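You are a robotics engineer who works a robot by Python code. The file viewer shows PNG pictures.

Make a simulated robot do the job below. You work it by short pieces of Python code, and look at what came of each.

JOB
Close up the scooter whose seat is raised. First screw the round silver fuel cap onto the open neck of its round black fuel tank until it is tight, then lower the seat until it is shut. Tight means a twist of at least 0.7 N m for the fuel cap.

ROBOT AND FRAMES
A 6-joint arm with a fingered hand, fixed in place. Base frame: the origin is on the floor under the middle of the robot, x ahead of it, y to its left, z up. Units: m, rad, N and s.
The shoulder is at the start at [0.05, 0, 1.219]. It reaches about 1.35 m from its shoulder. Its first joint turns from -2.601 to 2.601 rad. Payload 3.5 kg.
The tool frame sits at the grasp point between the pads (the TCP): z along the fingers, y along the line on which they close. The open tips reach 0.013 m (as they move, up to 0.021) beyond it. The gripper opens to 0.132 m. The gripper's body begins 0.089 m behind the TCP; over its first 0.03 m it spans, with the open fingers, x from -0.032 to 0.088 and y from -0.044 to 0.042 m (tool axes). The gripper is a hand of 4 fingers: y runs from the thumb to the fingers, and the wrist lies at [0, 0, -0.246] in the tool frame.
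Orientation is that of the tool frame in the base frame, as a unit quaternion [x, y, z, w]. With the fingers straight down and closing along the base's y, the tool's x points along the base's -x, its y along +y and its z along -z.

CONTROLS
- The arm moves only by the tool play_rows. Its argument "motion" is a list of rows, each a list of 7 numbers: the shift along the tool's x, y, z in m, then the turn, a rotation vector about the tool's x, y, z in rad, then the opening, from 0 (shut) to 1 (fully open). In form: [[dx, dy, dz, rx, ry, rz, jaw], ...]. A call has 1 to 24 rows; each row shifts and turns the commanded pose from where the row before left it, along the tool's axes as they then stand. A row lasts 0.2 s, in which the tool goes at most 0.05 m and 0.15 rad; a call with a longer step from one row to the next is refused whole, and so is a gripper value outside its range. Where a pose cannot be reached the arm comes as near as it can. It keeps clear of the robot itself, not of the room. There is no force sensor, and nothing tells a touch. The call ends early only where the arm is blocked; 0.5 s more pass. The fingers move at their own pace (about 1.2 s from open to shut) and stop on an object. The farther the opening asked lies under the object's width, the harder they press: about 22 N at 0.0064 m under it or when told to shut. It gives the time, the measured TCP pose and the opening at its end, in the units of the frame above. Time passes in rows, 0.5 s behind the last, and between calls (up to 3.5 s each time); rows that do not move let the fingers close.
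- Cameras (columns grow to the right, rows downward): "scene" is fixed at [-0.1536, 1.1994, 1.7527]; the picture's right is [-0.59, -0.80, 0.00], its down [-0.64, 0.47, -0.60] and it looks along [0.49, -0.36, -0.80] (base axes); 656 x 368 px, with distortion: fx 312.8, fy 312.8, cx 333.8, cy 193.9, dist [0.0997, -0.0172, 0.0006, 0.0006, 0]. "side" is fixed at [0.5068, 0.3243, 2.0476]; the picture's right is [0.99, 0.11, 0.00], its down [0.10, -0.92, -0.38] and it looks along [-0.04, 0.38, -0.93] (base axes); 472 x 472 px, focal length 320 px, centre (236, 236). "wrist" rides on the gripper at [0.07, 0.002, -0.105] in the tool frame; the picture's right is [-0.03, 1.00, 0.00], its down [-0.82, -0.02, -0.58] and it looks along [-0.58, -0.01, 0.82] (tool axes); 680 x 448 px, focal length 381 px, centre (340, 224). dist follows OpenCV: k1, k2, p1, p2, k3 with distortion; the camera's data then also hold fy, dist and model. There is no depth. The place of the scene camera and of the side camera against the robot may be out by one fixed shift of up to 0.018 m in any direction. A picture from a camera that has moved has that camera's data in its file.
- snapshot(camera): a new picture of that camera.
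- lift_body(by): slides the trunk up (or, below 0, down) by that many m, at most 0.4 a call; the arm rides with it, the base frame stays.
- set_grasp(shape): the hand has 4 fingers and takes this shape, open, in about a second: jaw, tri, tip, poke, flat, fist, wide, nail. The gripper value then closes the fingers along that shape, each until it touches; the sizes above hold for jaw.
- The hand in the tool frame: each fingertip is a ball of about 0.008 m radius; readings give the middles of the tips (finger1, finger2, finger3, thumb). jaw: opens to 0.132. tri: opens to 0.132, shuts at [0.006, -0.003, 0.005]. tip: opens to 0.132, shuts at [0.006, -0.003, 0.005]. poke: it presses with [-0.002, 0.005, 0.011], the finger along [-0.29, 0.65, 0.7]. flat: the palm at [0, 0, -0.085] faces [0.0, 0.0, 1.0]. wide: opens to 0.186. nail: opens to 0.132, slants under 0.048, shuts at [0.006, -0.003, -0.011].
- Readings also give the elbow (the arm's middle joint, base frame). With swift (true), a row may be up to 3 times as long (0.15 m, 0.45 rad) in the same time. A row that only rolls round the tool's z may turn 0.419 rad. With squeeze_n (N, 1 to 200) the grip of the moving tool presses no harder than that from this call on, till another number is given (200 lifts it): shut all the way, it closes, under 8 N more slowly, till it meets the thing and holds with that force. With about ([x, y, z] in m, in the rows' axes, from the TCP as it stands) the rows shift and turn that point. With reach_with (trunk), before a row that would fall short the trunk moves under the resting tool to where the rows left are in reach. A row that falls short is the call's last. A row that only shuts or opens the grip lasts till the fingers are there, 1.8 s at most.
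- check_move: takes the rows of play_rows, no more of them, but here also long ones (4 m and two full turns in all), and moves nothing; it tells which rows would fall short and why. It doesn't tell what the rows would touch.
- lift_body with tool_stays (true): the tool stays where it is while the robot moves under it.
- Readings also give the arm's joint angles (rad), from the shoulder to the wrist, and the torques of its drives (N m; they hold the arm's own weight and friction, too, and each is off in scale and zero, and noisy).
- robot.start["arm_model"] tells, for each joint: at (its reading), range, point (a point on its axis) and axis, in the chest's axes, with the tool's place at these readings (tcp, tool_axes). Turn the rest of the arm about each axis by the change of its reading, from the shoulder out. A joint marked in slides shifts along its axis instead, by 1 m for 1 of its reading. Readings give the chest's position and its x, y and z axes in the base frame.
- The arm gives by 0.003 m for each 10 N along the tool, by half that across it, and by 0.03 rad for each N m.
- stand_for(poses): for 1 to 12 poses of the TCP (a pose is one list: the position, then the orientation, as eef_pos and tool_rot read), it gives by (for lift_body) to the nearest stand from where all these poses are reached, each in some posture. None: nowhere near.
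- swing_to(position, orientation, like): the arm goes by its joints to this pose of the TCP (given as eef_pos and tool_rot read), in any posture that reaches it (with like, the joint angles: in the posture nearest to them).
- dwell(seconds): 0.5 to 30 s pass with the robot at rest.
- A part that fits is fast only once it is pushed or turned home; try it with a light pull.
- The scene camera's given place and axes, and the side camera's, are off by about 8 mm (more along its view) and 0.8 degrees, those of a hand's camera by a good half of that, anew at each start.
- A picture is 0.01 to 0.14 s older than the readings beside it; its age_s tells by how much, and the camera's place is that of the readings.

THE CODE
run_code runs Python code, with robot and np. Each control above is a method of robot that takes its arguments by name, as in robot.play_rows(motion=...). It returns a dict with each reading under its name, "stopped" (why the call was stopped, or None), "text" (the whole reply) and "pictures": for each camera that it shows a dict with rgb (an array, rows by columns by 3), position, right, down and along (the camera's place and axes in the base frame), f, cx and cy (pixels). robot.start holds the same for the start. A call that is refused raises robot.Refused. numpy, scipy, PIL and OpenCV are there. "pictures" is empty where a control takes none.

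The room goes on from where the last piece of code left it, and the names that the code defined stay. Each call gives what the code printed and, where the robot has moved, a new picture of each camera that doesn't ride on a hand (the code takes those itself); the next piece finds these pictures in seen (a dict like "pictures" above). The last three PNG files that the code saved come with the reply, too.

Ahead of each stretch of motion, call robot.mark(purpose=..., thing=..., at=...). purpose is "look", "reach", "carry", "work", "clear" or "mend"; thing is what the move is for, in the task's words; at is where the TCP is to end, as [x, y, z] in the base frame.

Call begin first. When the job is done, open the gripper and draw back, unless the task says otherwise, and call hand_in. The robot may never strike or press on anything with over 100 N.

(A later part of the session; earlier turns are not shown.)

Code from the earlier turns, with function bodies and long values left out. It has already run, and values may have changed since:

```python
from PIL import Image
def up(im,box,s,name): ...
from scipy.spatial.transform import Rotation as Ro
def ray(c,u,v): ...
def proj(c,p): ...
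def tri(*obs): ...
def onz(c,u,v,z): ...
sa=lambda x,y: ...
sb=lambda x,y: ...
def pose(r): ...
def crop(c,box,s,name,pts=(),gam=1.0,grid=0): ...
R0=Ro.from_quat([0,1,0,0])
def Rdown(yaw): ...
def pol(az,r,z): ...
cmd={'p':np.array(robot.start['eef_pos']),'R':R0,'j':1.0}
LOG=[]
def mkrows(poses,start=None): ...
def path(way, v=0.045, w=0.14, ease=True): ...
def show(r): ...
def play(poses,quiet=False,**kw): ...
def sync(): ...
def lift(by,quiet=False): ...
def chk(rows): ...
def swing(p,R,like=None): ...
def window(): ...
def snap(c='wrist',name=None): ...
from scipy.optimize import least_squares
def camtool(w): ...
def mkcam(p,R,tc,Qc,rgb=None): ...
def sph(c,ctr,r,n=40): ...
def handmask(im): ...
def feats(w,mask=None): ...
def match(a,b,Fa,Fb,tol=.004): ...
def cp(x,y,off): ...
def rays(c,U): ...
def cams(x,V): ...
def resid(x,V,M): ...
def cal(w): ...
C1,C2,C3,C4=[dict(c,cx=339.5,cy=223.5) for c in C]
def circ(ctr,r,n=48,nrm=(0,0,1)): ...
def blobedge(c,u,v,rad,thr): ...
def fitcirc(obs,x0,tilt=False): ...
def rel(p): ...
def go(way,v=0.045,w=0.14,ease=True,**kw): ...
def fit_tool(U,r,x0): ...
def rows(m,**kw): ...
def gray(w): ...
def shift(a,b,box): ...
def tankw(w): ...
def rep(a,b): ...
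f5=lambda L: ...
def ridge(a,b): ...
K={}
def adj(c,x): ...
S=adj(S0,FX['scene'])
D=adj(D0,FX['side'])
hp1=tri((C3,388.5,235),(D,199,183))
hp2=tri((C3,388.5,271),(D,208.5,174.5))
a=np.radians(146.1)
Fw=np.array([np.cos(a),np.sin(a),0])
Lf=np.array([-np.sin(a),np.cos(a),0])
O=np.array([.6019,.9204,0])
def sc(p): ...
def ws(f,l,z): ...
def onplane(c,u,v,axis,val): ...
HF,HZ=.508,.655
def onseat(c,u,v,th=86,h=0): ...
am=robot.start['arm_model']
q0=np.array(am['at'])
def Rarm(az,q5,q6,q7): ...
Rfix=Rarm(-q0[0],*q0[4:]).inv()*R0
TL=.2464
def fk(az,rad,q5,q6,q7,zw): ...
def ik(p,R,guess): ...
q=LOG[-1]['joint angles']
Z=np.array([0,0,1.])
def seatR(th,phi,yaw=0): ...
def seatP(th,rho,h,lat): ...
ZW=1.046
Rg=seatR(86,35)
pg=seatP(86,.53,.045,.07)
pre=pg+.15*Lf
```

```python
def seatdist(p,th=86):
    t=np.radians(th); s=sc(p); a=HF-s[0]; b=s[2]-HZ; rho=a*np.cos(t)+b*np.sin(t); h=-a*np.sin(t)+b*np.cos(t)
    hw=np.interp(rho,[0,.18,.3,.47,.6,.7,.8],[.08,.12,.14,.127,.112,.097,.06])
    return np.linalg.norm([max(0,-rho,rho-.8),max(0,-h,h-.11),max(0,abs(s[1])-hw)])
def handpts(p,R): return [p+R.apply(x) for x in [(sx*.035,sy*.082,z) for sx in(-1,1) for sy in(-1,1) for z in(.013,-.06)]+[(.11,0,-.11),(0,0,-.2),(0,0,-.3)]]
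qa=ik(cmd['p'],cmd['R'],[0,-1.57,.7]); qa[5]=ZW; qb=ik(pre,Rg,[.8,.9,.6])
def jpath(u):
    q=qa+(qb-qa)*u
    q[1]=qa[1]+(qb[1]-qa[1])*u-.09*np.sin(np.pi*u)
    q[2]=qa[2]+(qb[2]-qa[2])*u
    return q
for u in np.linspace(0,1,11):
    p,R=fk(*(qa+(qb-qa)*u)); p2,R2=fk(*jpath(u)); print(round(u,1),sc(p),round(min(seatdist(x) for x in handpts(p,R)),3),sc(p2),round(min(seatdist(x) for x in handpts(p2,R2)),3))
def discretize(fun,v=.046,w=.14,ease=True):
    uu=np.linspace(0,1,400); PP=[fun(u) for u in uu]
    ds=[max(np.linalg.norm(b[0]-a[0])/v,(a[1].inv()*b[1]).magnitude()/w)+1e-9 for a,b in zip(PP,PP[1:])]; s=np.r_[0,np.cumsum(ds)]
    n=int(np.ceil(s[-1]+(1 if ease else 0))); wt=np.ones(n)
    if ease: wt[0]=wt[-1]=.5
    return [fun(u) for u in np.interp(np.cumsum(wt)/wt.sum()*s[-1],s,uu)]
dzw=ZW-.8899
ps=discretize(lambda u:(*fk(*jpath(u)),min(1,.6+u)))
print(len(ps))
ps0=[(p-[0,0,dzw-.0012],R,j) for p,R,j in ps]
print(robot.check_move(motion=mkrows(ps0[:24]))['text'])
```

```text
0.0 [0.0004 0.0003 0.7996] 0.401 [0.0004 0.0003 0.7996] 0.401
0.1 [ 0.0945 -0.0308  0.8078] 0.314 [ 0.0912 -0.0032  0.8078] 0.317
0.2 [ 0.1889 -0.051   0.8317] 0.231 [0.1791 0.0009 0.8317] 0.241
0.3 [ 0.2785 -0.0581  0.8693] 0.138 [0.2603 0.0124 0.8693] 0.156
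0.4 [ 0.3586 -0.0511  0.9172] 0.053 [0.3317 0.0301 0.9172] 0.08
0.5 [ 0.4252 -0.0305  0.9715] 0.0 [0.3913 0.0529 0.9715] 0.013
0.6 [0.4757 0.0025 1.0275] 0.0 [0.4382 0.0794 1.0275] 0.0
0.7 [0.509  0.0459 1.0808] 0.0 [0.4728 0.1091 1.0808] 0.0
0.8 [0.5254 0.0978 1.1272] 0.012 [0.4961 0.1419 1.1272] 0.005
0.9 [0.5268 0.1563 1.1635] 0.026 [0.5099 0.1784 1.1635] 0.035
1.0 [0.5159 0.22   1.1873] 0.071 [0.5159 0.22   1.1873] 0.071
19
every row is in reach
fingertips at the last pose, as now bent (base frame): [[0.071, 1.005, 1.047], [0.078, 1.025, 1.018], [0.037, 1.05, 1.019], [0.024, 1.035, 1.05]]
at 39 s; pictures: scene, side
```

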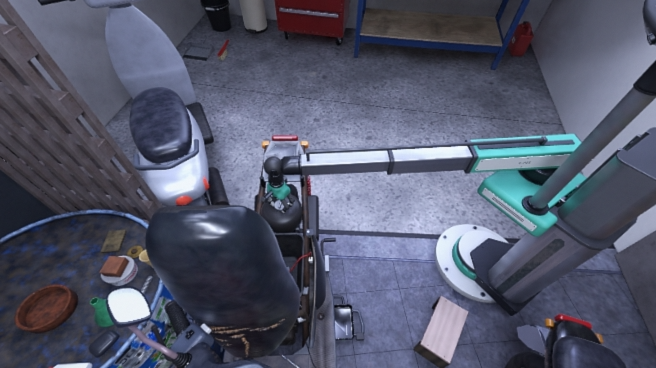

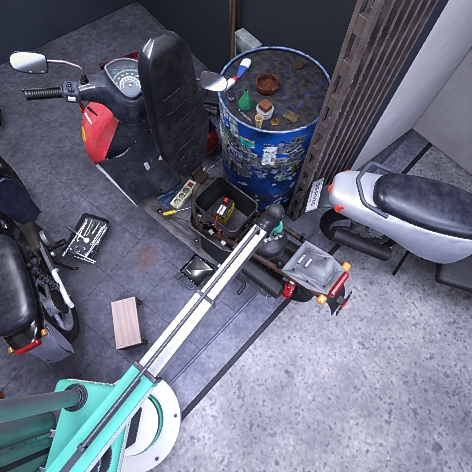

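```python
def jpath(u):
    q=qa+(qb-qa)*u
    fw=sc(pre)[0]*(1-(1-u)**1.3); la=.22*(1-(1-u)**2.5)+.02*np.sin(np.pi*u)
    s=least_squares(lambda x:sc(fk(x[0],x[1],*q[2:])[0])[:2]-[fw,la],q[:2]); q[:2]=s.x; return q
for u in np.linspace(0,1,11):
    p2,R2=fk(*jpath(u)); print(round(u,1),jpath(u),sc(p2),round(min(seatdist(x) for x in handpts(p2,R2)),3))
ps=discretize(lambda u:(*fk(*jpath(u)),min(1,.6+u))); print(len(ps))
clear=min(seatdist(x) for p,R,j in ps for x in handpts(p,R))
def run(ps,tries=4,**kw):
    # plays absolute poses; keeps the commanded wrist on its level plane and goes on if a row falls short
    k=0
    for _ in range(tries):
        win=None
        up_=cmd['R'].inv().apply(Z)
        ok=[d for d in np.arange(-.006,.0061,.0005) if 'every row' in chk([[*(up_*d),0,0,0,cmd['j']]])]
        if not ok: print('no window'); return None
        zplane=(cmd['p']-cmd['R'].apply([0,0,TL]))[2]+(ok[0]+ok[-1])/2
        rest=[(p+Z*(zplane-(p-R.apply([0,0,TL]))[2]),R,j) for p,R,j in ps[k:k+24]]
        t=chk(mkrows(rest))
        if 'every row' not in t: print('NOT PLAYED',t); return None
        r=play(rest,quiet=True,**kw)
        if r['stopped']: show(r); return r
        if 'out of reach' in r['text']:
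            msg=r['out of reach, approached as far as the arm can']; print('short:',msg)
            n=int(str(msg).split()[1].strip(',')); p,R=pose(r); cmd.update(p=p,R=R,j=rest[n-1][2]); k+=n-1
            continue
        k+=len(rest)
        if k>=len(ps): break
    show(r); return r
if clear>.05:
    robot.mark(purpose='clear',thing='fuel cap',at=[0.602,0.920,0.80])
    r=rows([[0,0,0,0,0,0,.6]])
    W16=snap('wrist')
    r=lift(ZW-.8899)
    W17=snap('wrist')
    A=crop(W16,(190,20,490,320),2,'a.png',gam=.7);B=crop(W17,(240,0,440,200),3,'a.png',gam=.7)
    W=Image.new('RGB',(1200,600));W.paste(A,(0,0));W.paste(B,(600,0));W.save('a.png')
```

```text
0.0 [ 1.0306  1.0732  0.     -1.5708  0.704   1.046 ] [0.     0.     0.7996] 0.402
0.1 [ 1.0805  0.9612  0.0756 -1.3229  0.6971  1.046 ] [0.066  0.0571 0.8078] 0.343
0.2 [ 1.1353  0.8658  0.1512 -1.075   0.6903  1.046 ] [0.1299 0.1058 0.8317] 0.29
0.3 [ 1.197   0.7904  0.2268 -0.8271  0.6834  1.046 ] [0.1914 0.146  0.8693] 0.232
0.4 [ 1.266   0.7378  0.3024 -0.5793  0.6766  1.046 ] [0.2503 0.1777 0.9172] 0.179
0.5 [ 1.3414  0.7093  0.378  -0.3314  0.6697  1.046 ] [0.3064 0.2011 0.9715] 0.136
0.6 [ 1.421   0.7046  0.4536 -0.0835  0.6629  1.046 ] [0.3592 0.2168 1.0275] 0.118
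0.7 [1.5011 0.7216 0.5292 0.1644 0.656  1.046 ] [0.4081 0.2253 1.0808] 0.098
0.8 [1.5776 0.7574 0.6048 0.4123 0.6492 1.046 ] [0.4523 0.2278 1.1272] 0.092
0.9 [1.6461 0.8076 0.6804 0.6601 0.6423 1.046 ] [0.4901 0.2255 1.1635] 0.082
1.0 [1.7001 0.8652 0.7559 0.908  0.6354 1.046 ] [0.5159 0.22   1.1873] 0.071
19
t 40.1 p [0.6015 0.9208 0.6448] dp [0.0001 0.0005 0.0001] drot [ 0.0021 -0.004  -0.0056] w 0.0796 stop None
  q [-1.031, 0.0, 0.283, 0.311, -0.002, -1.574, 0.702] tau [0.27, -0.03, -0.3, -0.29, 0.03, 0.03, -0.01]
t 42.5 p [0.602  0.9207 0.7993] dp [ 0.0006  0.0004 -0.0015] drot [ 0.0021 -0.004  -0.0056] w 0.08 stop None
  q [-1.031, 0.0, 0.283, 0.311, -0.002, -1.574, 0.7] tau [0.05, -0.01, 0.02, -0.11, 0.02, 0.01, 0.02]
at 42 s; pictures: scene, side, a.png
```

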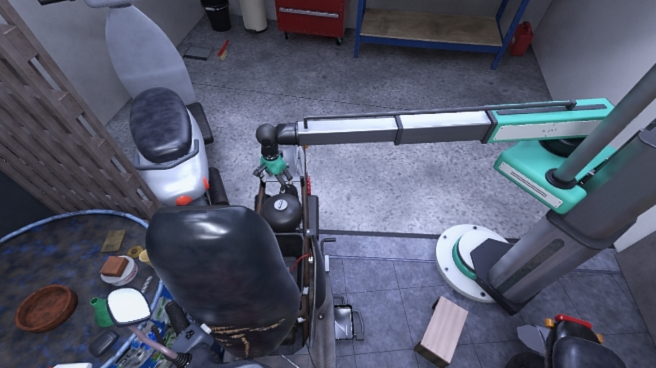

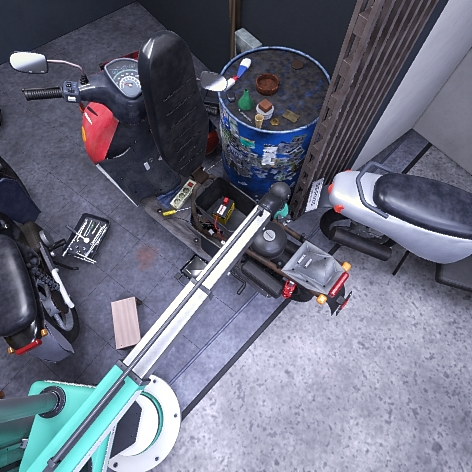

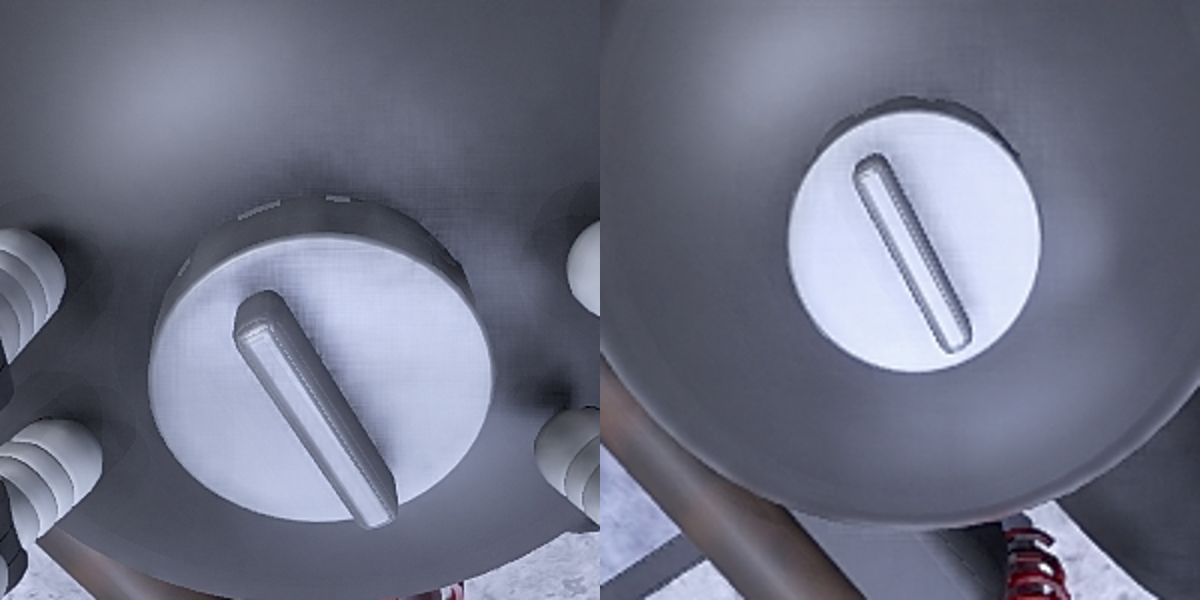

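```python
robot.mark(purpose='reach',thing='seat',at=list(map(float,pg)))
r=run(ps)
W18=snap('wrist','a.png'); C18=cal(W18)
```

```text
t 46.8 p [0.0504 1.0258 1.1875] dp [-0.0006  0.0003 -0.0008] drot [-0.0038  0.0003 -0.0011] w 0.1318 stop None
  q [-1.7, 0.0, 0.182, 0.204, 0.757, 0.909, 0.634] tau [0.43, 0.0, 0.01, -0.23, -0.46, 0.4, 0.08]
at 47 s; pictures: scene, side, a.png
```

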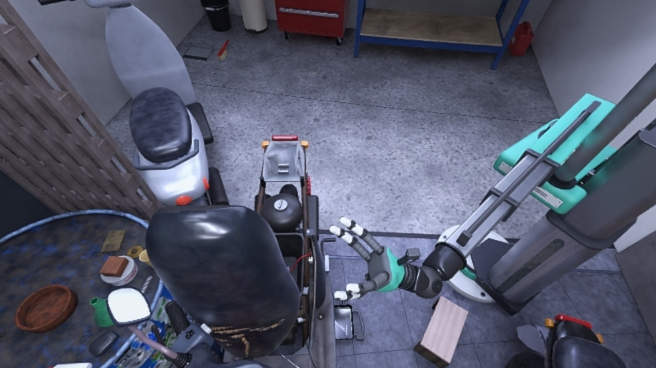

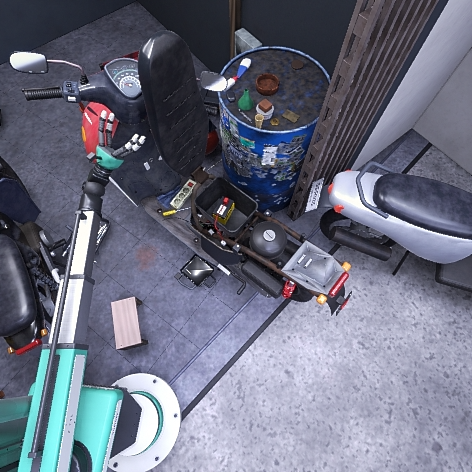

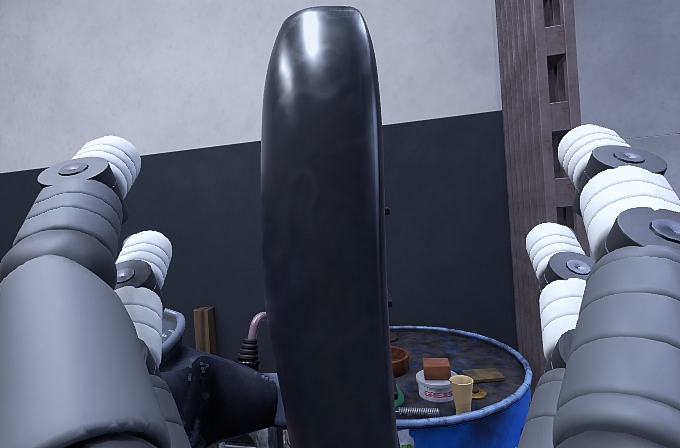

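```python
def seatc(s,th=86):
    t=np.radians(th); a=HF-s[0]; b=s[2]-HZ; return np.array([a*np.cos(t)+b*np.sin(t),-a*np.sin(t)+b*np.cos(t),s[1]])
print('cam',seatc(sc(C18['position'])))
for u,v in [(362,12),(378,80),(384,160),(386,240),(390,320),(395,400),(398,445)]: print('under',v,seatc(onplane(C18,u,v,1,.10)))
for u,v in [(290,14),(268,70),(261,150),(262,220),(268,310),(280,400),(290,445)]: print('top',v,seatc(onplane(C18,u,v,1,.06)),seatc(onplane(C18,u,v,1,.0)))
for (u,v),(a_,b_) in [((387,211),(162.5,101)),((391,305),(166,115))]:
    p,e=tri((C18,u,v),(D,a_,b_)); print('rib',seatc(sc(p)),e)
crop(C18,(220,0,440,448),3,'a.png',gam=.45,grid=20)
```

```text
cam [0.5289 0.0415 0.3442]
under 12 [0.6619 0.0383 0.1   ]
under 80 [0.6185 0.0281 0.1   ]
under 160 [0.5675 0.0242 0.1   ]
under 240 [0.5165 0.0228 0.1   ]
under 320 [0.4653 0.0202 0.1   ]
under 400 [0.414  0.0169 0.1   ]
under 445 [0.3851 0.0149 0.1   ]
top 14 [0.6834 0.0916 0.06  ] [ 0.716   0.1022 -0.    ]
top 70 [0.6419 0.1083 0.06  ] [0.6658 0.1224 0.    ]
top 150 [0.5819 0.1136 0.06  ] [ 0.5931  0.1288 -0.    ]
top 220 [0.5292 0.1129 0.06  ] [ 0.5293  0.128  -0.    ]
top 310 [0.4613 0.1084 0.06  ] [0.447  0.1225 0.    ]
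top 400 [0.3932 0.0992 0.06  ] [ 0.3646  0.1114 -0.    ]
top 445 [0.3593 0.0916 0.06  ] [ 0.3235  0.1022 -0.    ]
rib [0.5377 0.0209 0.0572] [0.0026, 0.0026]
rib [0.4678 0.0184 0.0571] [0.0035, 0.0035]
at 47 s; pictures: a.png
```

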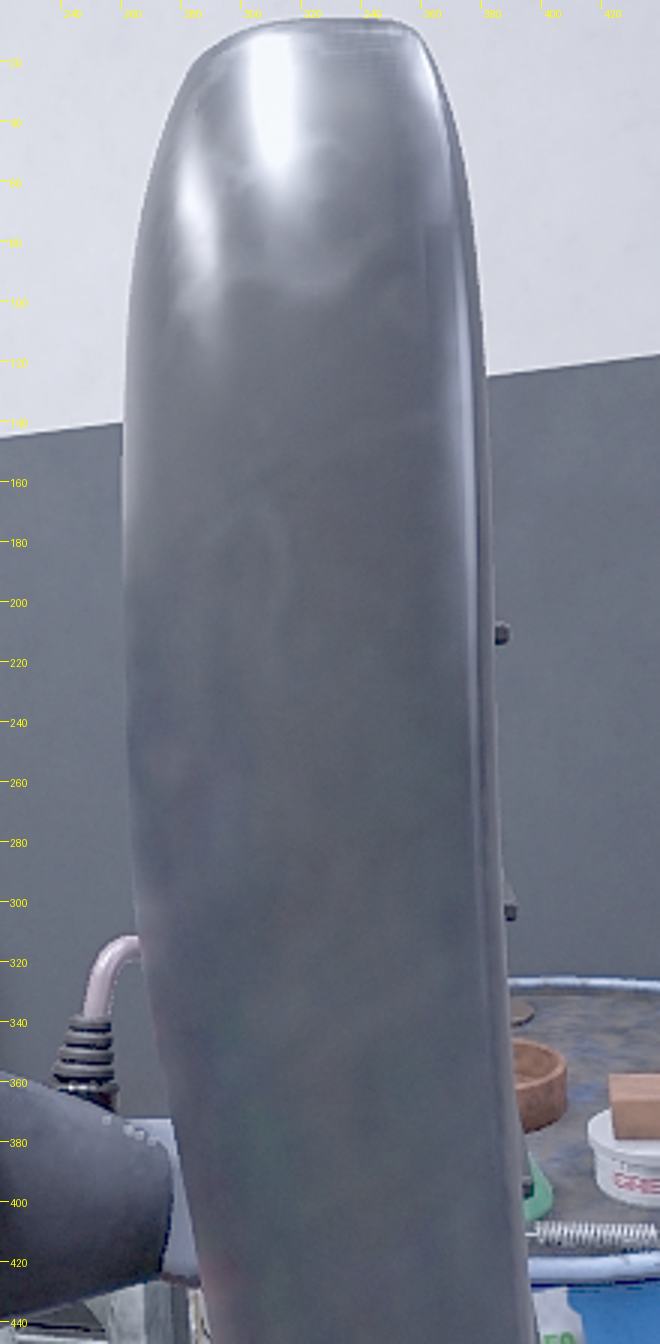

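```python
HC=.068
def seatR2(th,psi):
    t=np.radians(th); en=np.sin(t)*Fw+np.cos(t)*Z; er=-np.cos(t)*Fw+np.sin(t)*Z; f=np.radians(psi)
    z=-np.cos(f)*Lf+np.sin(f)*er; y=-en; return Ro.from_matrix(np.array([np.cross(y,z),y,z]).T)
def cage(th,roll,psi,lat,zw,h=HC):
    R=seatR2(roll,psi); b=zw+R.apply([0,0,TL])[2]-HZ; t=np.radians(th); rho=(b-h*np.cos(t))/np.sin(t)
    return seatP(th,rho,h,lat),R
J=0.116/0.132
def fin(u):
    s1=min(1,u*1.5); s1=s1*s1*(3-2*s1)
    return (*cage(86,86,35-17*s1,.22-.145*u,ZW,.045+(HC-.045)*s1),1+(J-1)*u)
ps=discretize(fin,v=.03,w=.1); print(len(ps),seatc(sc(ps[-1][0])),ik(*ps[-1][:2],[.75,.9,.6]))
for p,R,j in ps: print(seatc(sc(p+R.apply([.088,0,-.089]))),seatc(sc(p+R.apply([.018,0,.013]))))
robot.mark(purpose='reach',thing='seat',at=list(map(float,ps[-1][0])))
r=run(ps)
W19=snap('wrist','a.png'); C19=cal(W19); print(r['fingertips'])
```

```text
7 [0.4633 0.068  0.075 ] [1.6492 0.9727 1.1012 0.7495 0.429  1.046 ]
[0.5498 0.0462 0.3294] [0.549  0.0462 0.2056]
[0.5427 0.0522 0.3049] [0.5324 0.0522 0.1816]
[0.5334 0.059  0.2821] [0.5123 0.059  0.1602]
[0.524  0.0653 0.2578] [0.4931 0.0653 0.138 ]
[0.5195 0.068  0.2296] [0.4845 0.068  0.111 ]
[0.5195 0.068  0.2011] [0.4845 0.068  0.0825]
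[0.5195 0.068  0.1868] [0.4845 0.068  0.0682]
t 48.7 p [0.1077 1.1627 1.1227] dp [-0.0012  0.0014  0.    ] drot [-0.0003  0.0012 -0.0005] w 0.1113 stop None
  q [-1.651, 0.0, 0.236, 0.258, 1.1, 0.752, 0.429] tau [0.38, -0.03, 0.0, -0.11, -0.45, 0.35, 0.04]
[[0.0175, 0.0663, 0.0047], [-0.0181, 0.0662, 0.0048], [-0.0178, -0.065, 0.0048], [0.0179, -0.0667, 0.0043]]
at 49 s; pictures: scene, side, a.png
```

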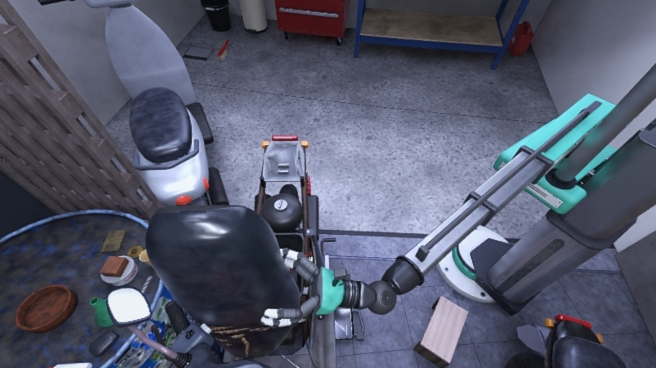

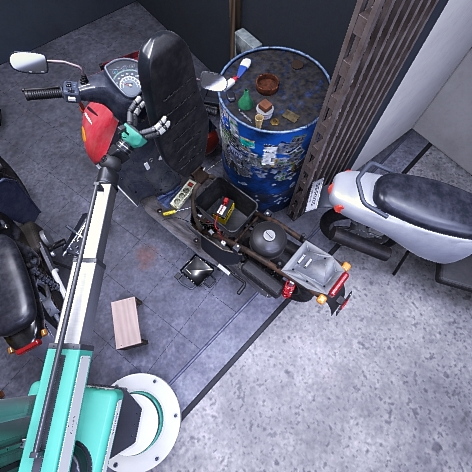

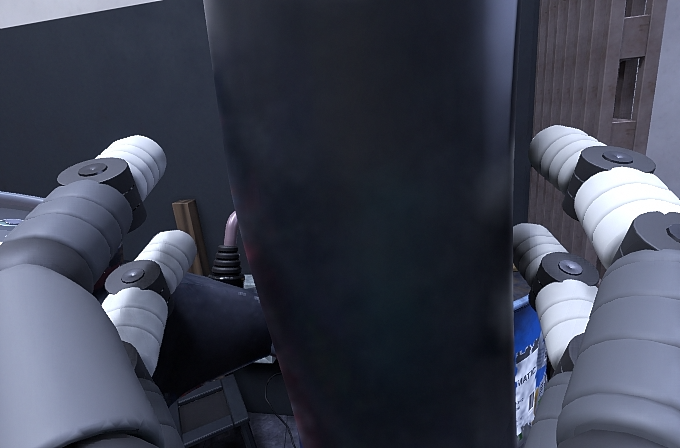

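```python
def ph1(th):
    s=(86-th)/47
    return (*cage(th,th-7*max(0,(s-.6)/.4)**2,18-10*s,.075-.013*min(1,s*1.5),ZW),0.108/.132)
for th in (86,80,70,60,50,45,39): p,R,j=ph1(th); print(th,seatc(sc(p),th),sc(p),ik(p,R,[1.1,.7,.4]))
robot.mark(purpose='work',thing='seat',at=list(map(float,ws(-.02,.065,.73))))
ps=discretize(lambda u:ph1(86-18*u),v=.022)
r=run(ps); print(r['fingertips'])
W20=snap('wrist','a.png')
```

```text
86 [0.4633 0.068  0.075 ] [0.5435 0.075  1.122 ] [1.6492 0.9727 1.1012 0.7495 0.429  1.046 ]
80 [0.4559 0.068  0.0725] [0.4958 0.0725 1.1158] [1.615  0.9487 1.1352 0.7364 0.5141 1.046 ]
70 [0.4534 0.068  0.0684] [0.4168 0.0684 1.1043] [1.5519 0.9102 1.1931 0.6973 0.655  1.046 ]
60 [0.4654 0.068  0.0642] [0.3342 0.0642 1.0921] [1.4762 0.8725 1.2488 0.6321 0.7969 1.046 ]
50 [0.4968 0.068  0.062 ] [0.2408 0.062  1.0793] [1.3799 0.8334 1.3033 0.5362 0.9587 1.046 ]
45 [0.5224 0.068  0.062 ] [0.1867 0.062  1.0725] [1.3196 0.8133 1.333  0.4732 1.061  1.046 ]
39 [0.5662 0.068  0.062 ] [0.1108 0.062  1.0642] [1.2286 0.7902 1.3681 0.3751 1.2056 1.046 ]
t 50.8 p [0.2335 1.0866 1.1001] dp [ 0.0019 -0.0013 -0.0028] drot [-0.0047 -0.0013  0.0022] w 0.1099 stop None
  q [-1.536, 0.0, 0.201, 0.222, 1.21, 0.688, 0.681] tau [-4.2, -0.01, 4.91, 4.27, -0.92, -0.52, 0.0]
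[[0.0182, 0.0643, 0.0055], [-0.0175, 0.0659, 0.0042], [-0.0191, -0.0614, 0.0053], [0.0178, -0.062, 0.0054]]
at 51 s; pictures: scene, side, a.png
```

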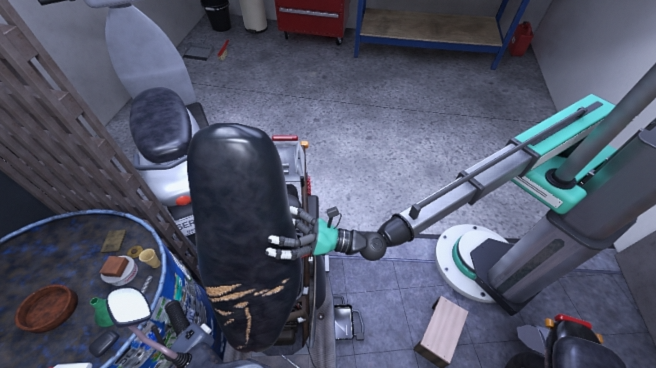

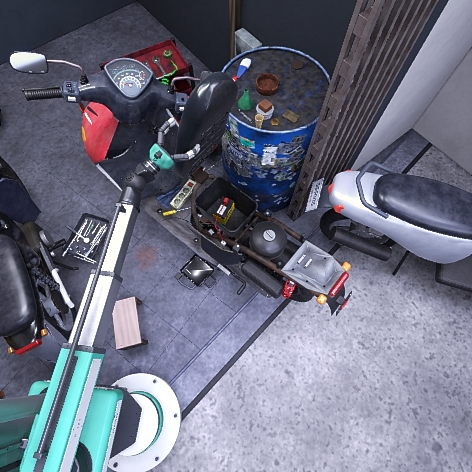

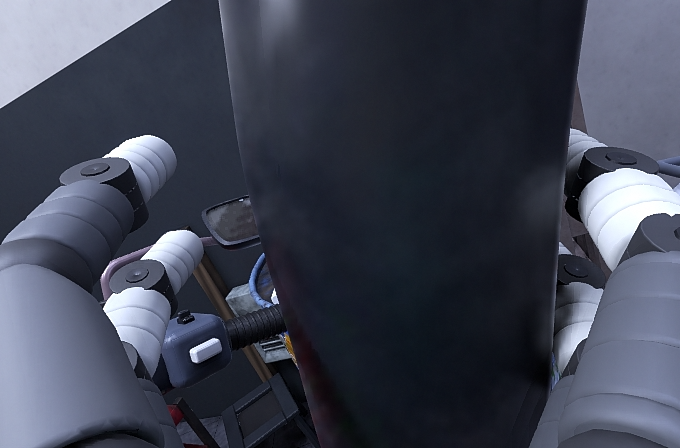

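```python
def load(r):
    q=r['joint angles'];t=np.array(r['joint torques']); p,R=pose(r); az=-q[0]; w=p-R.apply([0,0,TL]); ax=np.array([np.cos(az),np.sin(az),0])
    a6=(Ro.from_euler('z',az)*Ro.from_euler('x',q[4])).apply([0,-1,0]); zt=R.apply([0,0,1])
    g=np.array([0,0,-.6])/TL   # the hand's own weight, as a force at the TCP
    A=np.array([np.cross(-Z,p-[.05,0,0]),ax,np.cross(ax,p-w),np.cross(a6,p-w)]); b=-np.array([t[0],(t[2]+t[3])/2,t[4],t[5]]); b[2:]-=A[2:]@g
    wt=np.array([1/.5,1/.4,1/.08,1/.08]); F=np.linalg.lstsq(A*wt[:,None],b*wt,rcond=None)[0]; return np.array([F@Fw,F@Lf,F[2]])
print([load(x) for x in LOG[-3:]])
ps=discretize(lambda u:(*ph1(68-29*u)[:2],(0.108-.010*min(1,2*u))/.132),v=.03)
r=run(ps); print(r['fingertips'],load(r))
W21=snap('wrist','a.png')
```

```text
[array([ 0.199 ,  0.1449, -1.1298]), array([ 0.353 ,  0.1638, -0.7939]), array([-4.1552,  2.2676, -3.4301])]
t 53.5 p [0.4774 0.9316 1.0617] dp [ 0.002   0.0009 -0.0037] drot [-0.0047 -0.0062  0.0022] w 0.0973 stop None
  q [-1.225, 0.0, 0.145, 0.166, 1.382, 0.37, 1.196] tau [-3.18, 0.0, 1.96, 1.68, -0.93, -0.02, -0.08]
[[0.0174, 0.0539, 0.006], [-0.0171, 0.0591, 0.0053], [-0.0179, -0.0577, 0.0047], [0.0182, -0.0565, 0.005]] [-2.3568  1.0918 -8.4968]
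at 53 s; pictures: scene, side, a.png
```

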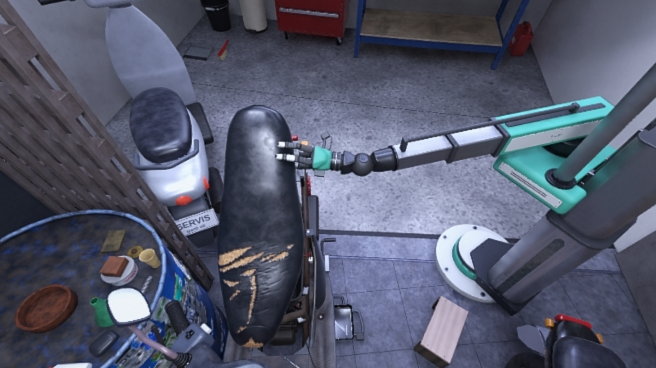

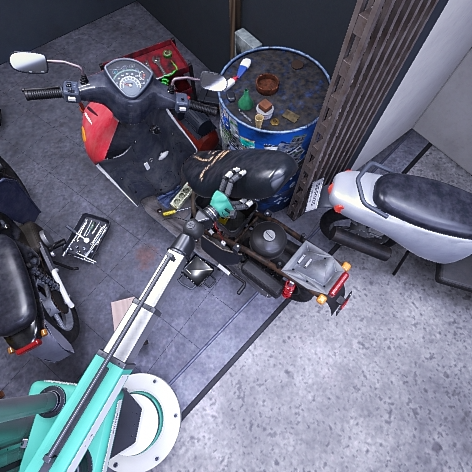

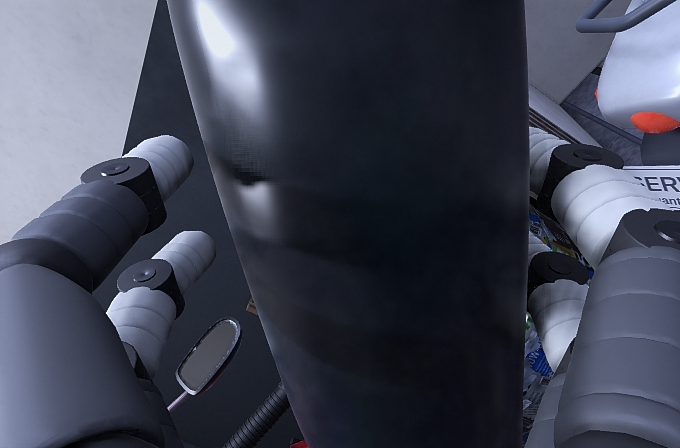

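```python
robot.mark(purpose='work',thing='seat',at=list(map(float,ws(-.02,.065,.73))))
r=lift(-0.14); print(r['fingertips'],load(r))
W22=snap('wrist','a.png')
zw=ZW-.14; f0=sc(cmd['p'])[0]
def ph2(u):
    R=seatR2(32-23*u,8); return ws(f0+(-.02-f0)*u,.062+.004*u,zw+R.apply([0,0,TL])[2]),R,.098/.132
ps=discretize(ph2,v=.03,w=.1); print(len(ps),ik(*ps[-1][:2],[1.4,.3,1.3]),sc(ps[-1][0]))
if not r['stopped'] and r['width']<.11:
    r=run(ps); print(r['fingertips'],load(r))
    W23=snap('wrist','b.png')
```

```text
t 55.6 p [0.4815 0.9264 0.9226] dp [ 0.0061 -0.0043 -0.0028] drot [-0.0081  0.0016 -0.0157] w 0.0991 stop None
  q [-1.222, 0.0, 0.145, 0.164, 1.379, 0.374, 1.183] tau [-12.66, -0.02, 3.97, 3.5, -0.74, -2.51, 0.5]
[[0.0179, 0.0612, 0.0046], [-0.0183, 0.058, 0.005], [-0.0179, -0.0577, 0.0047], [0.0182, -0.0565, 0.005]] [-11.9142   0.7464  -4.2656]
6 [1.0696 0.7649 1.4749 0.2295 1.5086 0.906 ] [-0.02    0.066   0.9114]
t 57.3 p [0.5832 0.8568 0.909 ] dp [ 0.0015  0.0023 -0.0033] drot [-0.0064 -0.0066 -0.0024] w 0.0972 stop None
  q [-1.066, 0.0, 0.133, 0.152, 1.501, 0.222, 1.48] tau [0.51, -0.01, 0.31, 0.21, -0.6, 0.67, 0.04]
[[0.0175, 0.0536, 0.0067], [-0.0181, 0.0595, 0.005], [-0.0179, -0.0577, 0.0047], [0.0182, -0.0565, 0.005]] [ 1.5142  0.2792 -9.5066]
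at 57 s; pictures: scene, side, a.png, b.png
```

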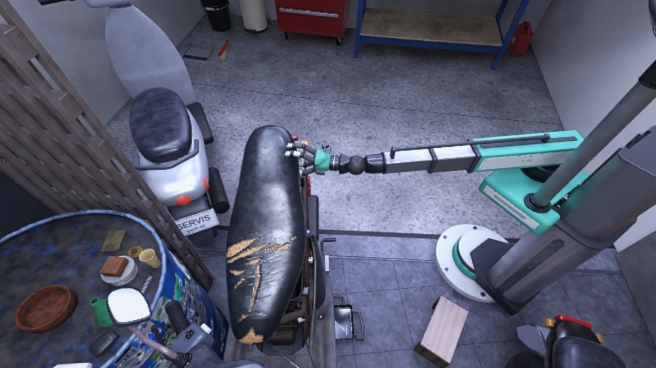

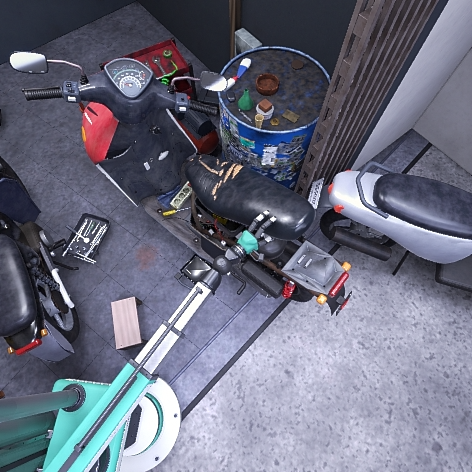

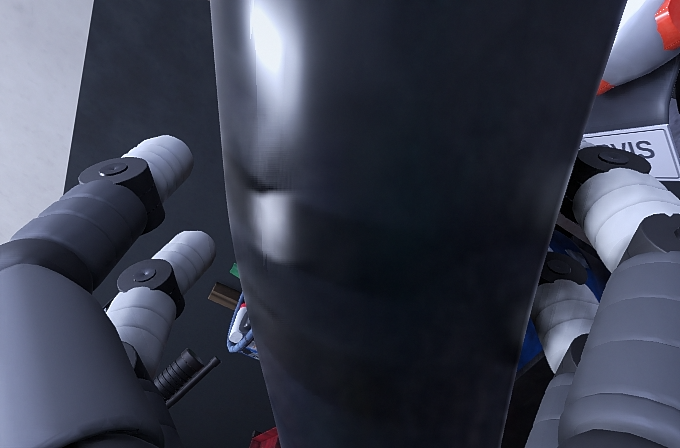

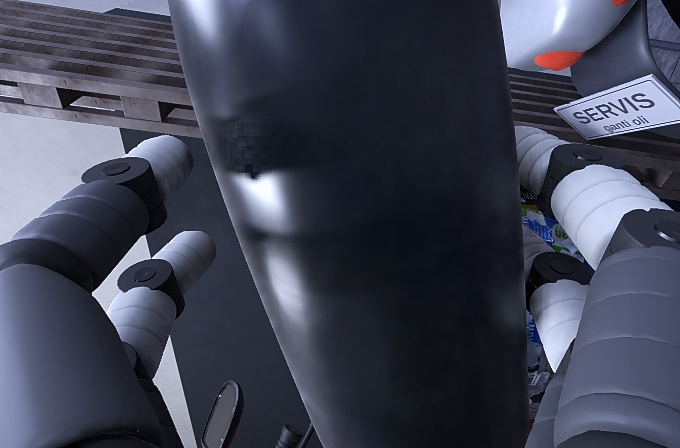

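```python
r=lift(-0.17); print(r['fingertips'],load(r))
W24=snap('wrist','a.png')
```

```text
t 59.9 p [0.5875 0.8528 0.7397] dp [ 0.0058 -0.0017 -0.0026] drot [-0.0069  0.0044 -0.0191] w 0.0981 stop None
  q [-1.065, 0.0, 0.133, 0.152, 1.497, 0.229, 1.468] tau [-8.92, 0.0, 2.12, 1.54, -0.41, -1.97, 0.55]
[[0.0182, 0.0607, 0.0043], [-0.0184, 0.0566, 0.005], [-0.0179, -0.0577, 0.0047], [0.0182, -0.0565, 0.005]] [-8.5826  1.0633 -4.4861]
at 60 s; pictures: scene, side, a.png
```

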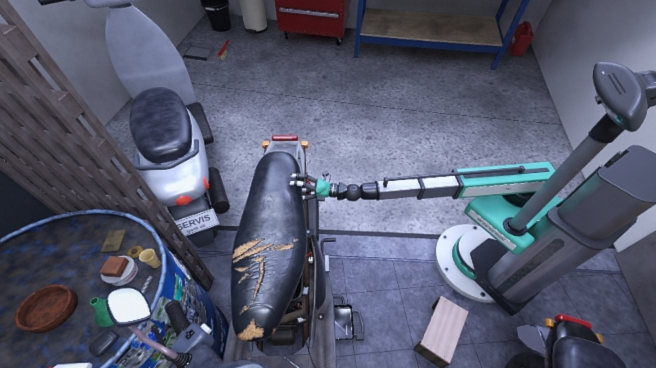

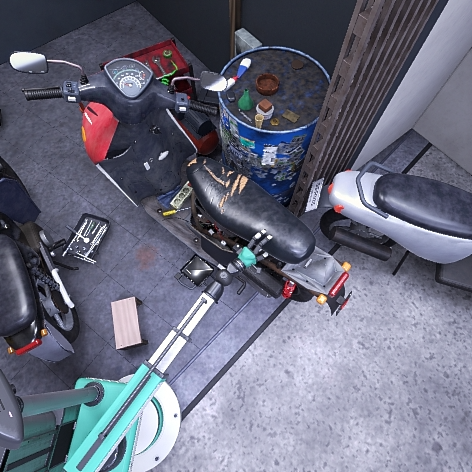

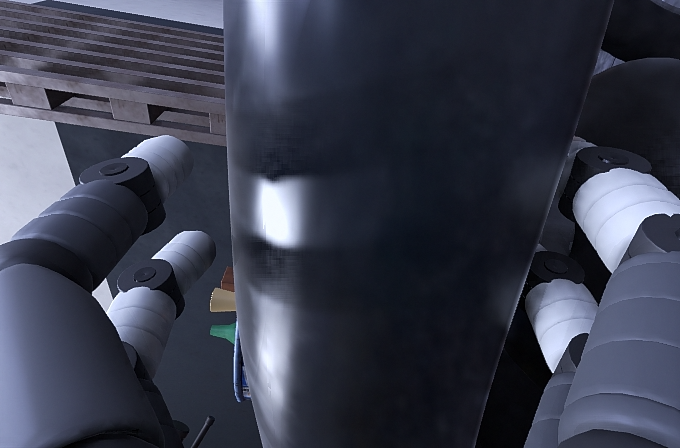

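```python
r=lift(-0.024); print(r['fingertips'],load(r))
W25=snap('wrist','a.png')
```

```text
t 60.9 p [0.5835 0.8543 0.7185] dp [ 0.0018 -0.0002  0.0002] drot [-0.0033 -0.0019  0.0004] w 0.0902 stop None
  q [-1.068, 0.0, 0.133, 0.152, 1.491, 0.227, 1.492] tau [-2.21, 0.01, 0.76, 0.55, -0.03, -0.59, -0.16]
[[0.0188, 0.0558, 0.0049], [-0.0178, 0.04, 0.0067], [-0.0181, -0.0638, 0.0036], [0.0173, -0.0593, 0.0049]] [-2.3298  0.4634  2.1573]
at 61 s; pictures: scene, side, a.png
```

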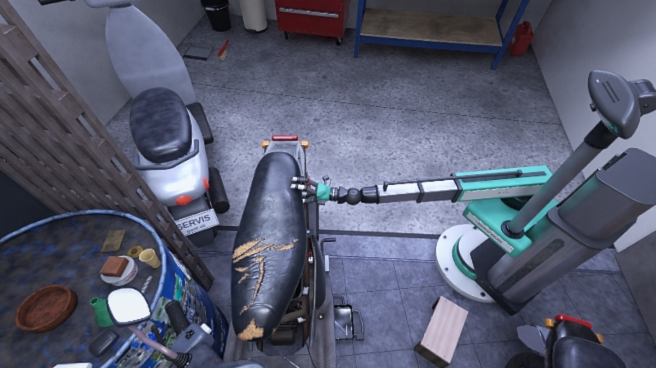

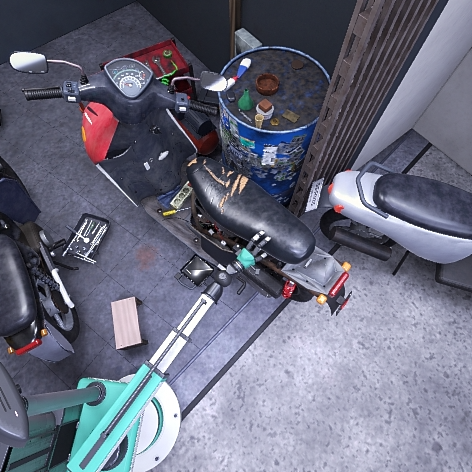

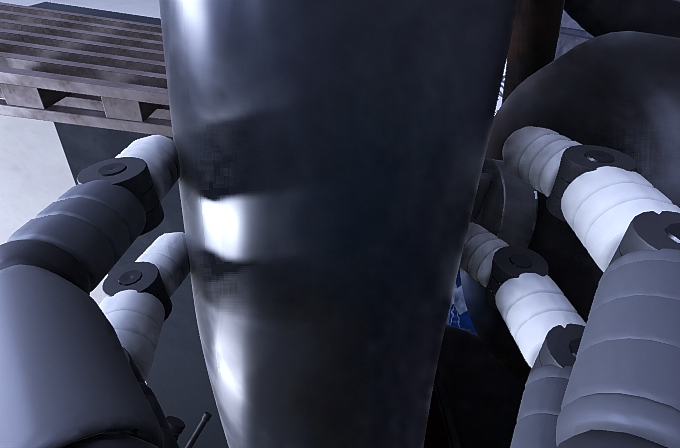

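```python
robot.mark(purpose='clear',thing='seat',at=list(map(float,ws(-.13,.21,.718))))
p0=cmd['p'].copy(); R1=cmd['R']; f0,l0,z0=sc(p0)
ps=[(p0,R1,1.0),(p0,R1,1.0)]+path([(ws(f0,.13,z0),R1,1.0),(ws(f0-.035,.18,z0),R1,1.0),(ws(-.13,.21,z0),R1,1.0)],v=.035)
ps=[(p,R,1.0) for p,R,j in ps][1:]
print([ik(p,R,[1.5,.2,1.5])[2:5] for p,R,j in ps])
r=run(ps); print(load(r))
W26=snap('wrist','a.png'); C26=cal(W26)
```

```text
[array([1.4749, 0.2295, 1.5086]), array([1.4779, 0.2369, 1.5056]), array([1.4802, 0.2432, 1.5031]), array([1.472 , 0.2225, 1.5116]), array([1.4585, 0.1955, 1.5254]), array([1.4297, 0.1555, 1.5546]), array([1.356 , 0.1023, 1.6289]), array([1.2764, 0.0751, 1.7089])]
t 63.8 p [0.5942 0.6745 0.7176] dp [ 0.0015  0.0009 -0.0005] drot [-0.0059 -0.0021 -0.0006] w 0.1318 stop None
  q [-0.911, 0.0, 0.061, 0.08, 1.332, 0.072, 1.653] tau [0.49, 0.0, -0.34, 0.22, -0.13, 0.36, 0.03]
[ 0.3725 -0.0811 -2.4368]
at 64 s; pictures: scene, side, a.png
```

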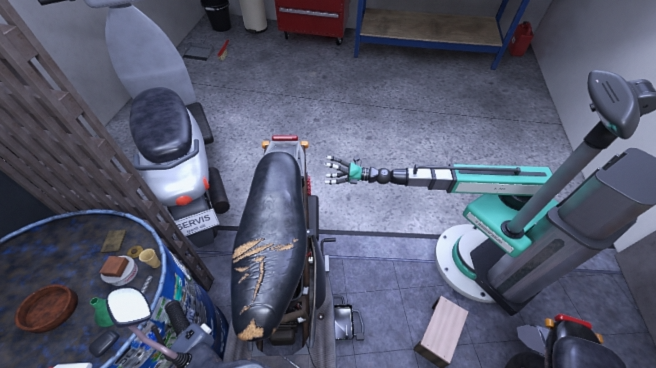

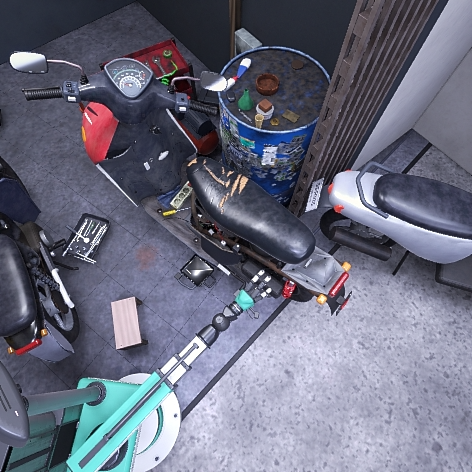

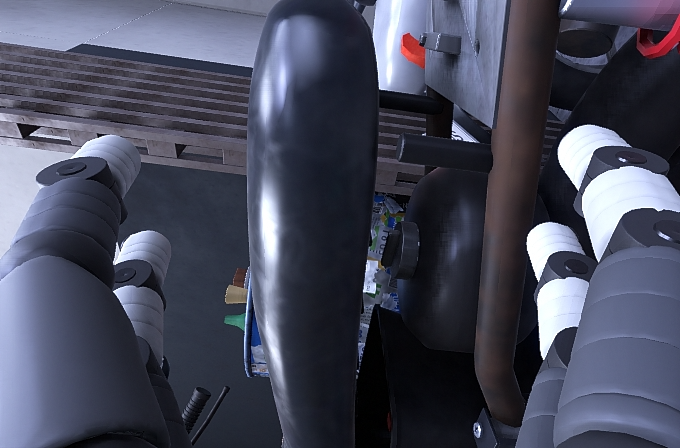

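```python
I=crop(C26,(230,0,560,448),3,'a.png',gam=.5,grid=20); I.rotate(-90,expand=True).transpose(Image.FLIP_LEFT_RIGHT).save('a.png')
crop(C26,(330,0,520,200),6,'b.png',gam=.5,grid=10)
print('cam',sc(C26['position']))
print('post top',onplane(C26,399,149,1,.09))
for u,v in [(377,147),(378,100),(374,50),(372,200),(362,300),(357,400)]:
    print('under',(u,v),onplane(C26,u,v,1,.09),onplane(C26,u,v,1,.05),onplane(C26,u,v,1,0))
print('box rim',onplane(C26,376,308,1,.10),onplane(C26,358,400,1,.11))
print('latch',onplane(C26,425,42,1,.0))
```

```text
cam [-0.1855  0.3196  0.7268]
post top [-0.1235  0.09    0.6811]
under (377, 147) [-0.1229  0.09    0.6948] [-0.112   0.05    0.6892] [-0.0984  0.      0.6823]
under (378, 100) [-0.1505  0.09    0.6992] [-0.1444  0.05    0.6943] [-0.1368 -0.      0.6883]
under (374, 50) [-0.1763  0.09    0.7061] [-0.1747  0.05    0.7024] [-0.1727 -0.      0.6979]
under (372, 200) [-0.0874  0.09    0.6918] [-0.0703  0.05    0.6857] [-0.049 -0.     0.678]
under (362, 300) [-0.0047  0.09    0.6851] [0.0268 0.05   0.6779] [0.0662 0.     0.6688]
under (357, 400) [0.1072 0.09   0.6717] [0.1581 0.05   0.6621] [0.2218 0.     0.6501]
box rim [-0.0066  0.1     0.6756] [0.0816 0.11   0.6757]
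latch [-0.1833  0.      0.6605]
at 64 s; pictures: a.png, b.png
```

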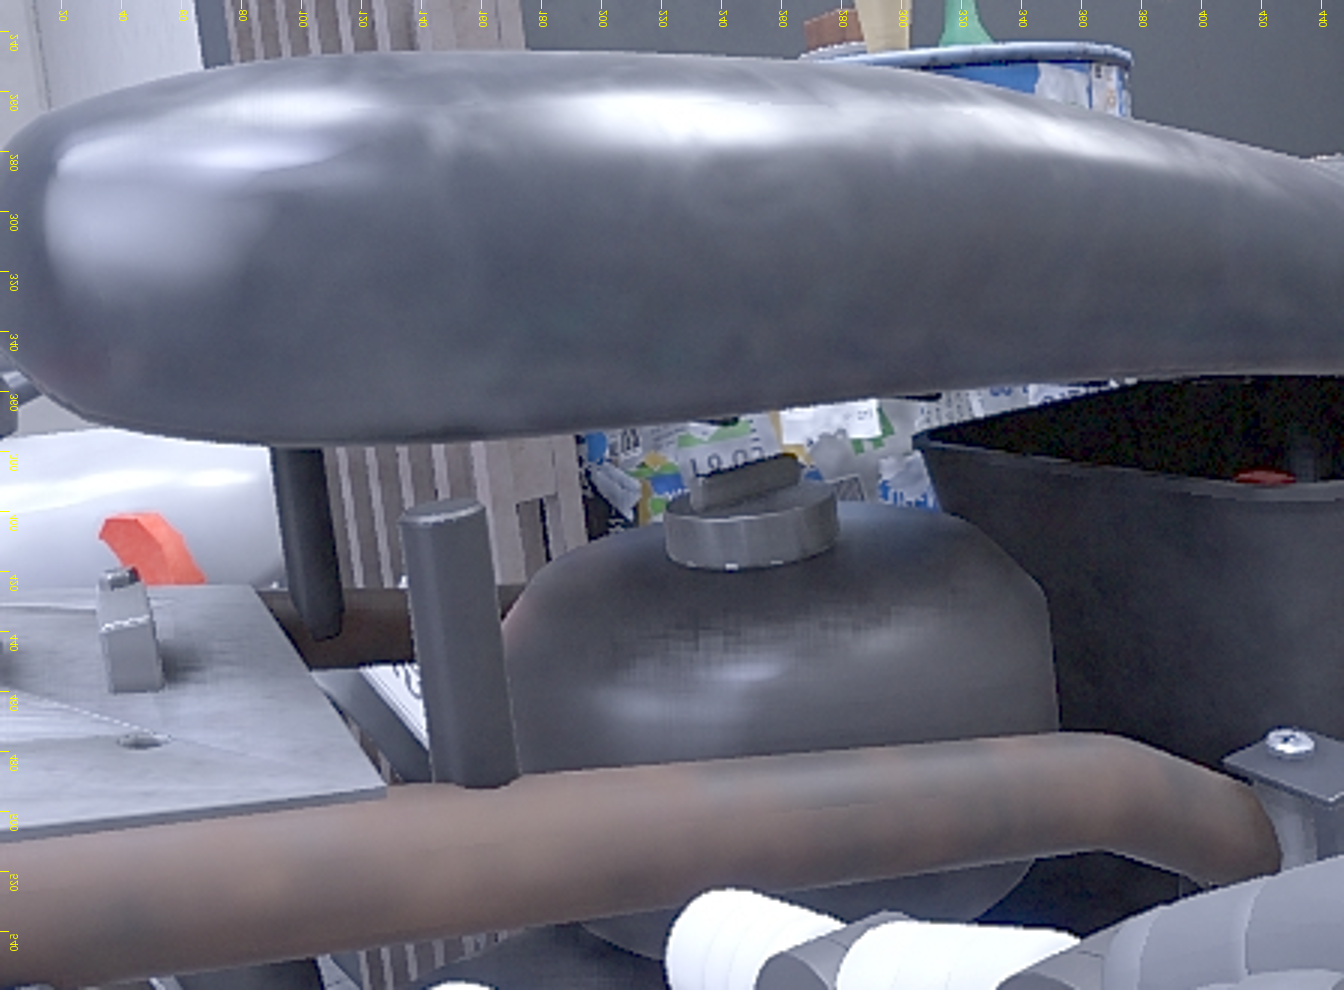

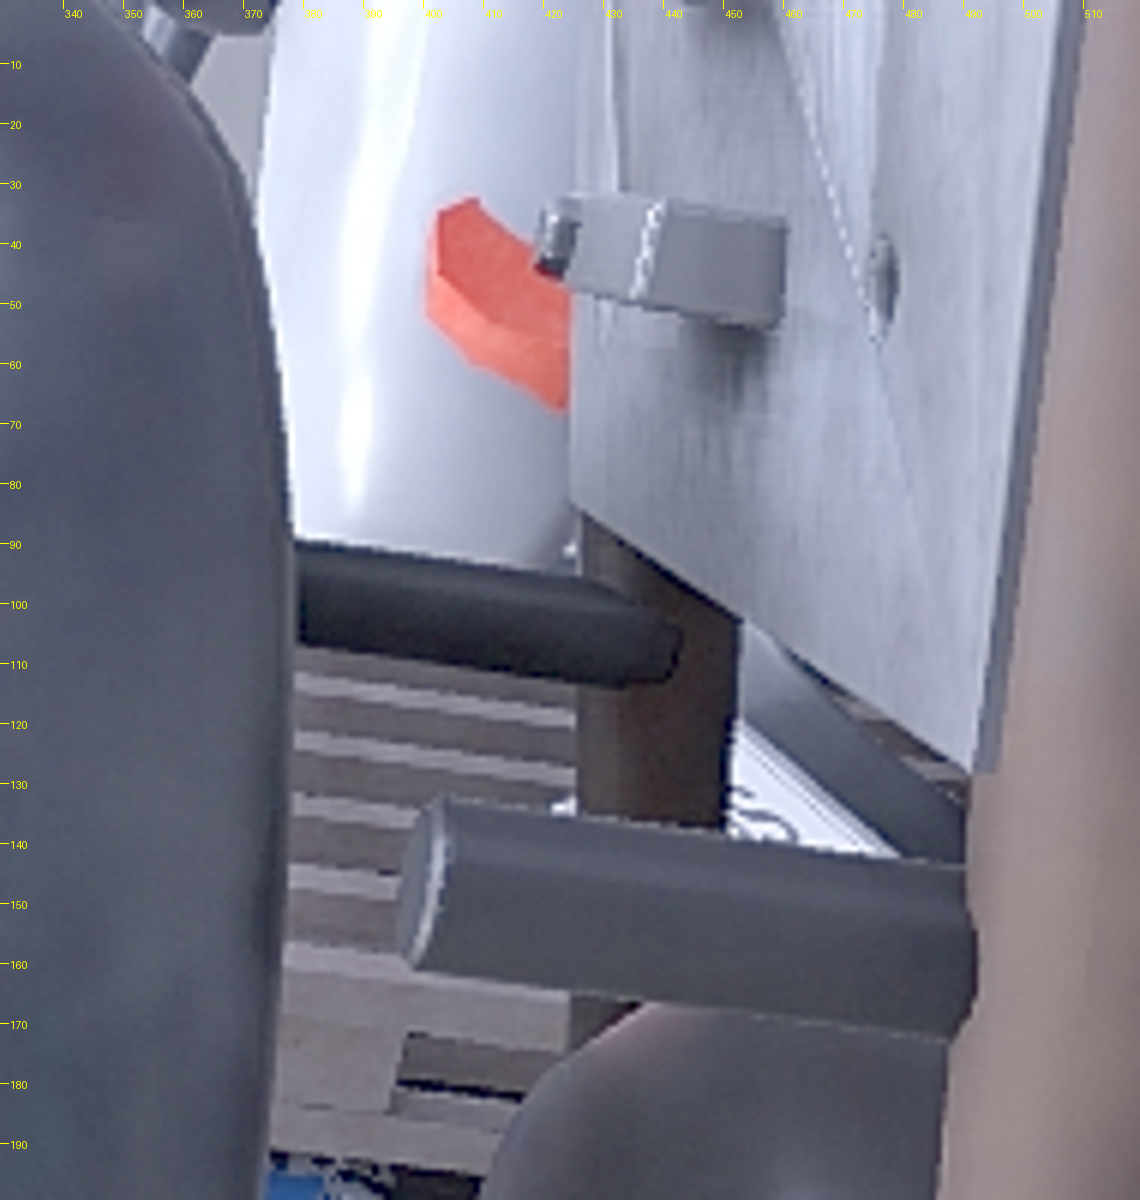

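```python
for u,v in [(249,80),(247,130),(247,180),(249,250)]: print('top',onplane(C26,u,v,1,.03),onplane(C26,u,v,1,0))
S_before=snap('scene');D_before=snap('side')
PP=ws(-.11,0,0)
robot.mark(purpose='reach',thing='seat',at=[float(PP[0]),float(PP[1]),0.80])
r=lift(0.365)
r=robot.set_grasp(shape='fist'); LOG.append(r); print(r['text'])
zw=r['chest position'][2]; az=np.arctan2(PP[1],PP[0]-.05); rad=np.hypot(PP[1],PP[0]-.05)
p,R=fk(az,rad,0,-np.pi/2,1.6,zw); print(p,rad)
r=swing(p,R,like=[-az,0,.283,.311,0,-1.571,1.6])
W27=snap('wrist','a.png'); print(r['fingertips'])
```

```text
top [-0.1428  0.03    0.7861] [-0.1384 -0.      0.7922]
top [-0.1066  0.03    0.7867] [-0.0984  0.      0.7929]
top [-0.0659  0.03    0.7859] [-0.0536  0.      0.792 ]
top [0.0004 0.03   0.7827] [ 0.0197 -0.      0.7885]
t 68.3 p [0.595  0.6754 1.0823] dp [ 0.0023  0.0018 -0.0008] drot [-0.0029 -0.0005 -0.0009] w 0.1318 stop None
  q [-0.911, 0.0, 0.061, 0.08, 1.279, 0.072, 1.705] tau [0.03, 0.01, 0.33, 0.29, -0.09, 0.42, -0.01]
time_s: 69.9
eef_pos: [0.5949, 0.6754, 1.0824]
tool_rot: [0.672, -0.198, 0.306, -0.645]
width: 0.0002
shape: fist
fingertips: [[0.0184, 0.0011, 0.0094], [-0.018, -0.0041, 0.0029], [-0.0182, -0.0114, 0.0103], [0.0191, -0.0051, 0.0024]]
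joint angles: [-0.911, 0.0, 0.061, 0.08, 1.276, 0.073, 1.709]
joint torques: [0.02, -0.01, -0.1, -0.21, -0.11, 0.36, 0.02]
elbow: [0.369, 0.4122, 1.0776]
trunk travel left (down, up): [-0.742, 0.228]
chest position: [-0.0, 0.0004, 1.0757]
chest axes: [[1.0, 0.0, 0.0], [0.0, 1.0, 0.0], [0.0, 0.0, 1.0]]
[0.6932 0.859  0.8293] 1.073159592048
t 72.9 p [0.6925 0.858  0.8302] dp [-0.0007 -0.001   0.0009] drot [-0.0027 -0.0035 -0.0034] w 0.0002 stop None
  q [-0.929, 0.0, 0.288, 0.305, -0.002, -1.574, 1.599] tau [-0.28, -0.04, -0.25, -0.32, 0.04, 0.13, 0.01]
[[0.0185, -0.0032, 0.0059], [-0.018, -0.0124, -0.092], [-0.018, 0.015, -0.0381], [0.0187, -0.0088, 0.0013]]
at 73 s; pictures: scene, side, a.png
```

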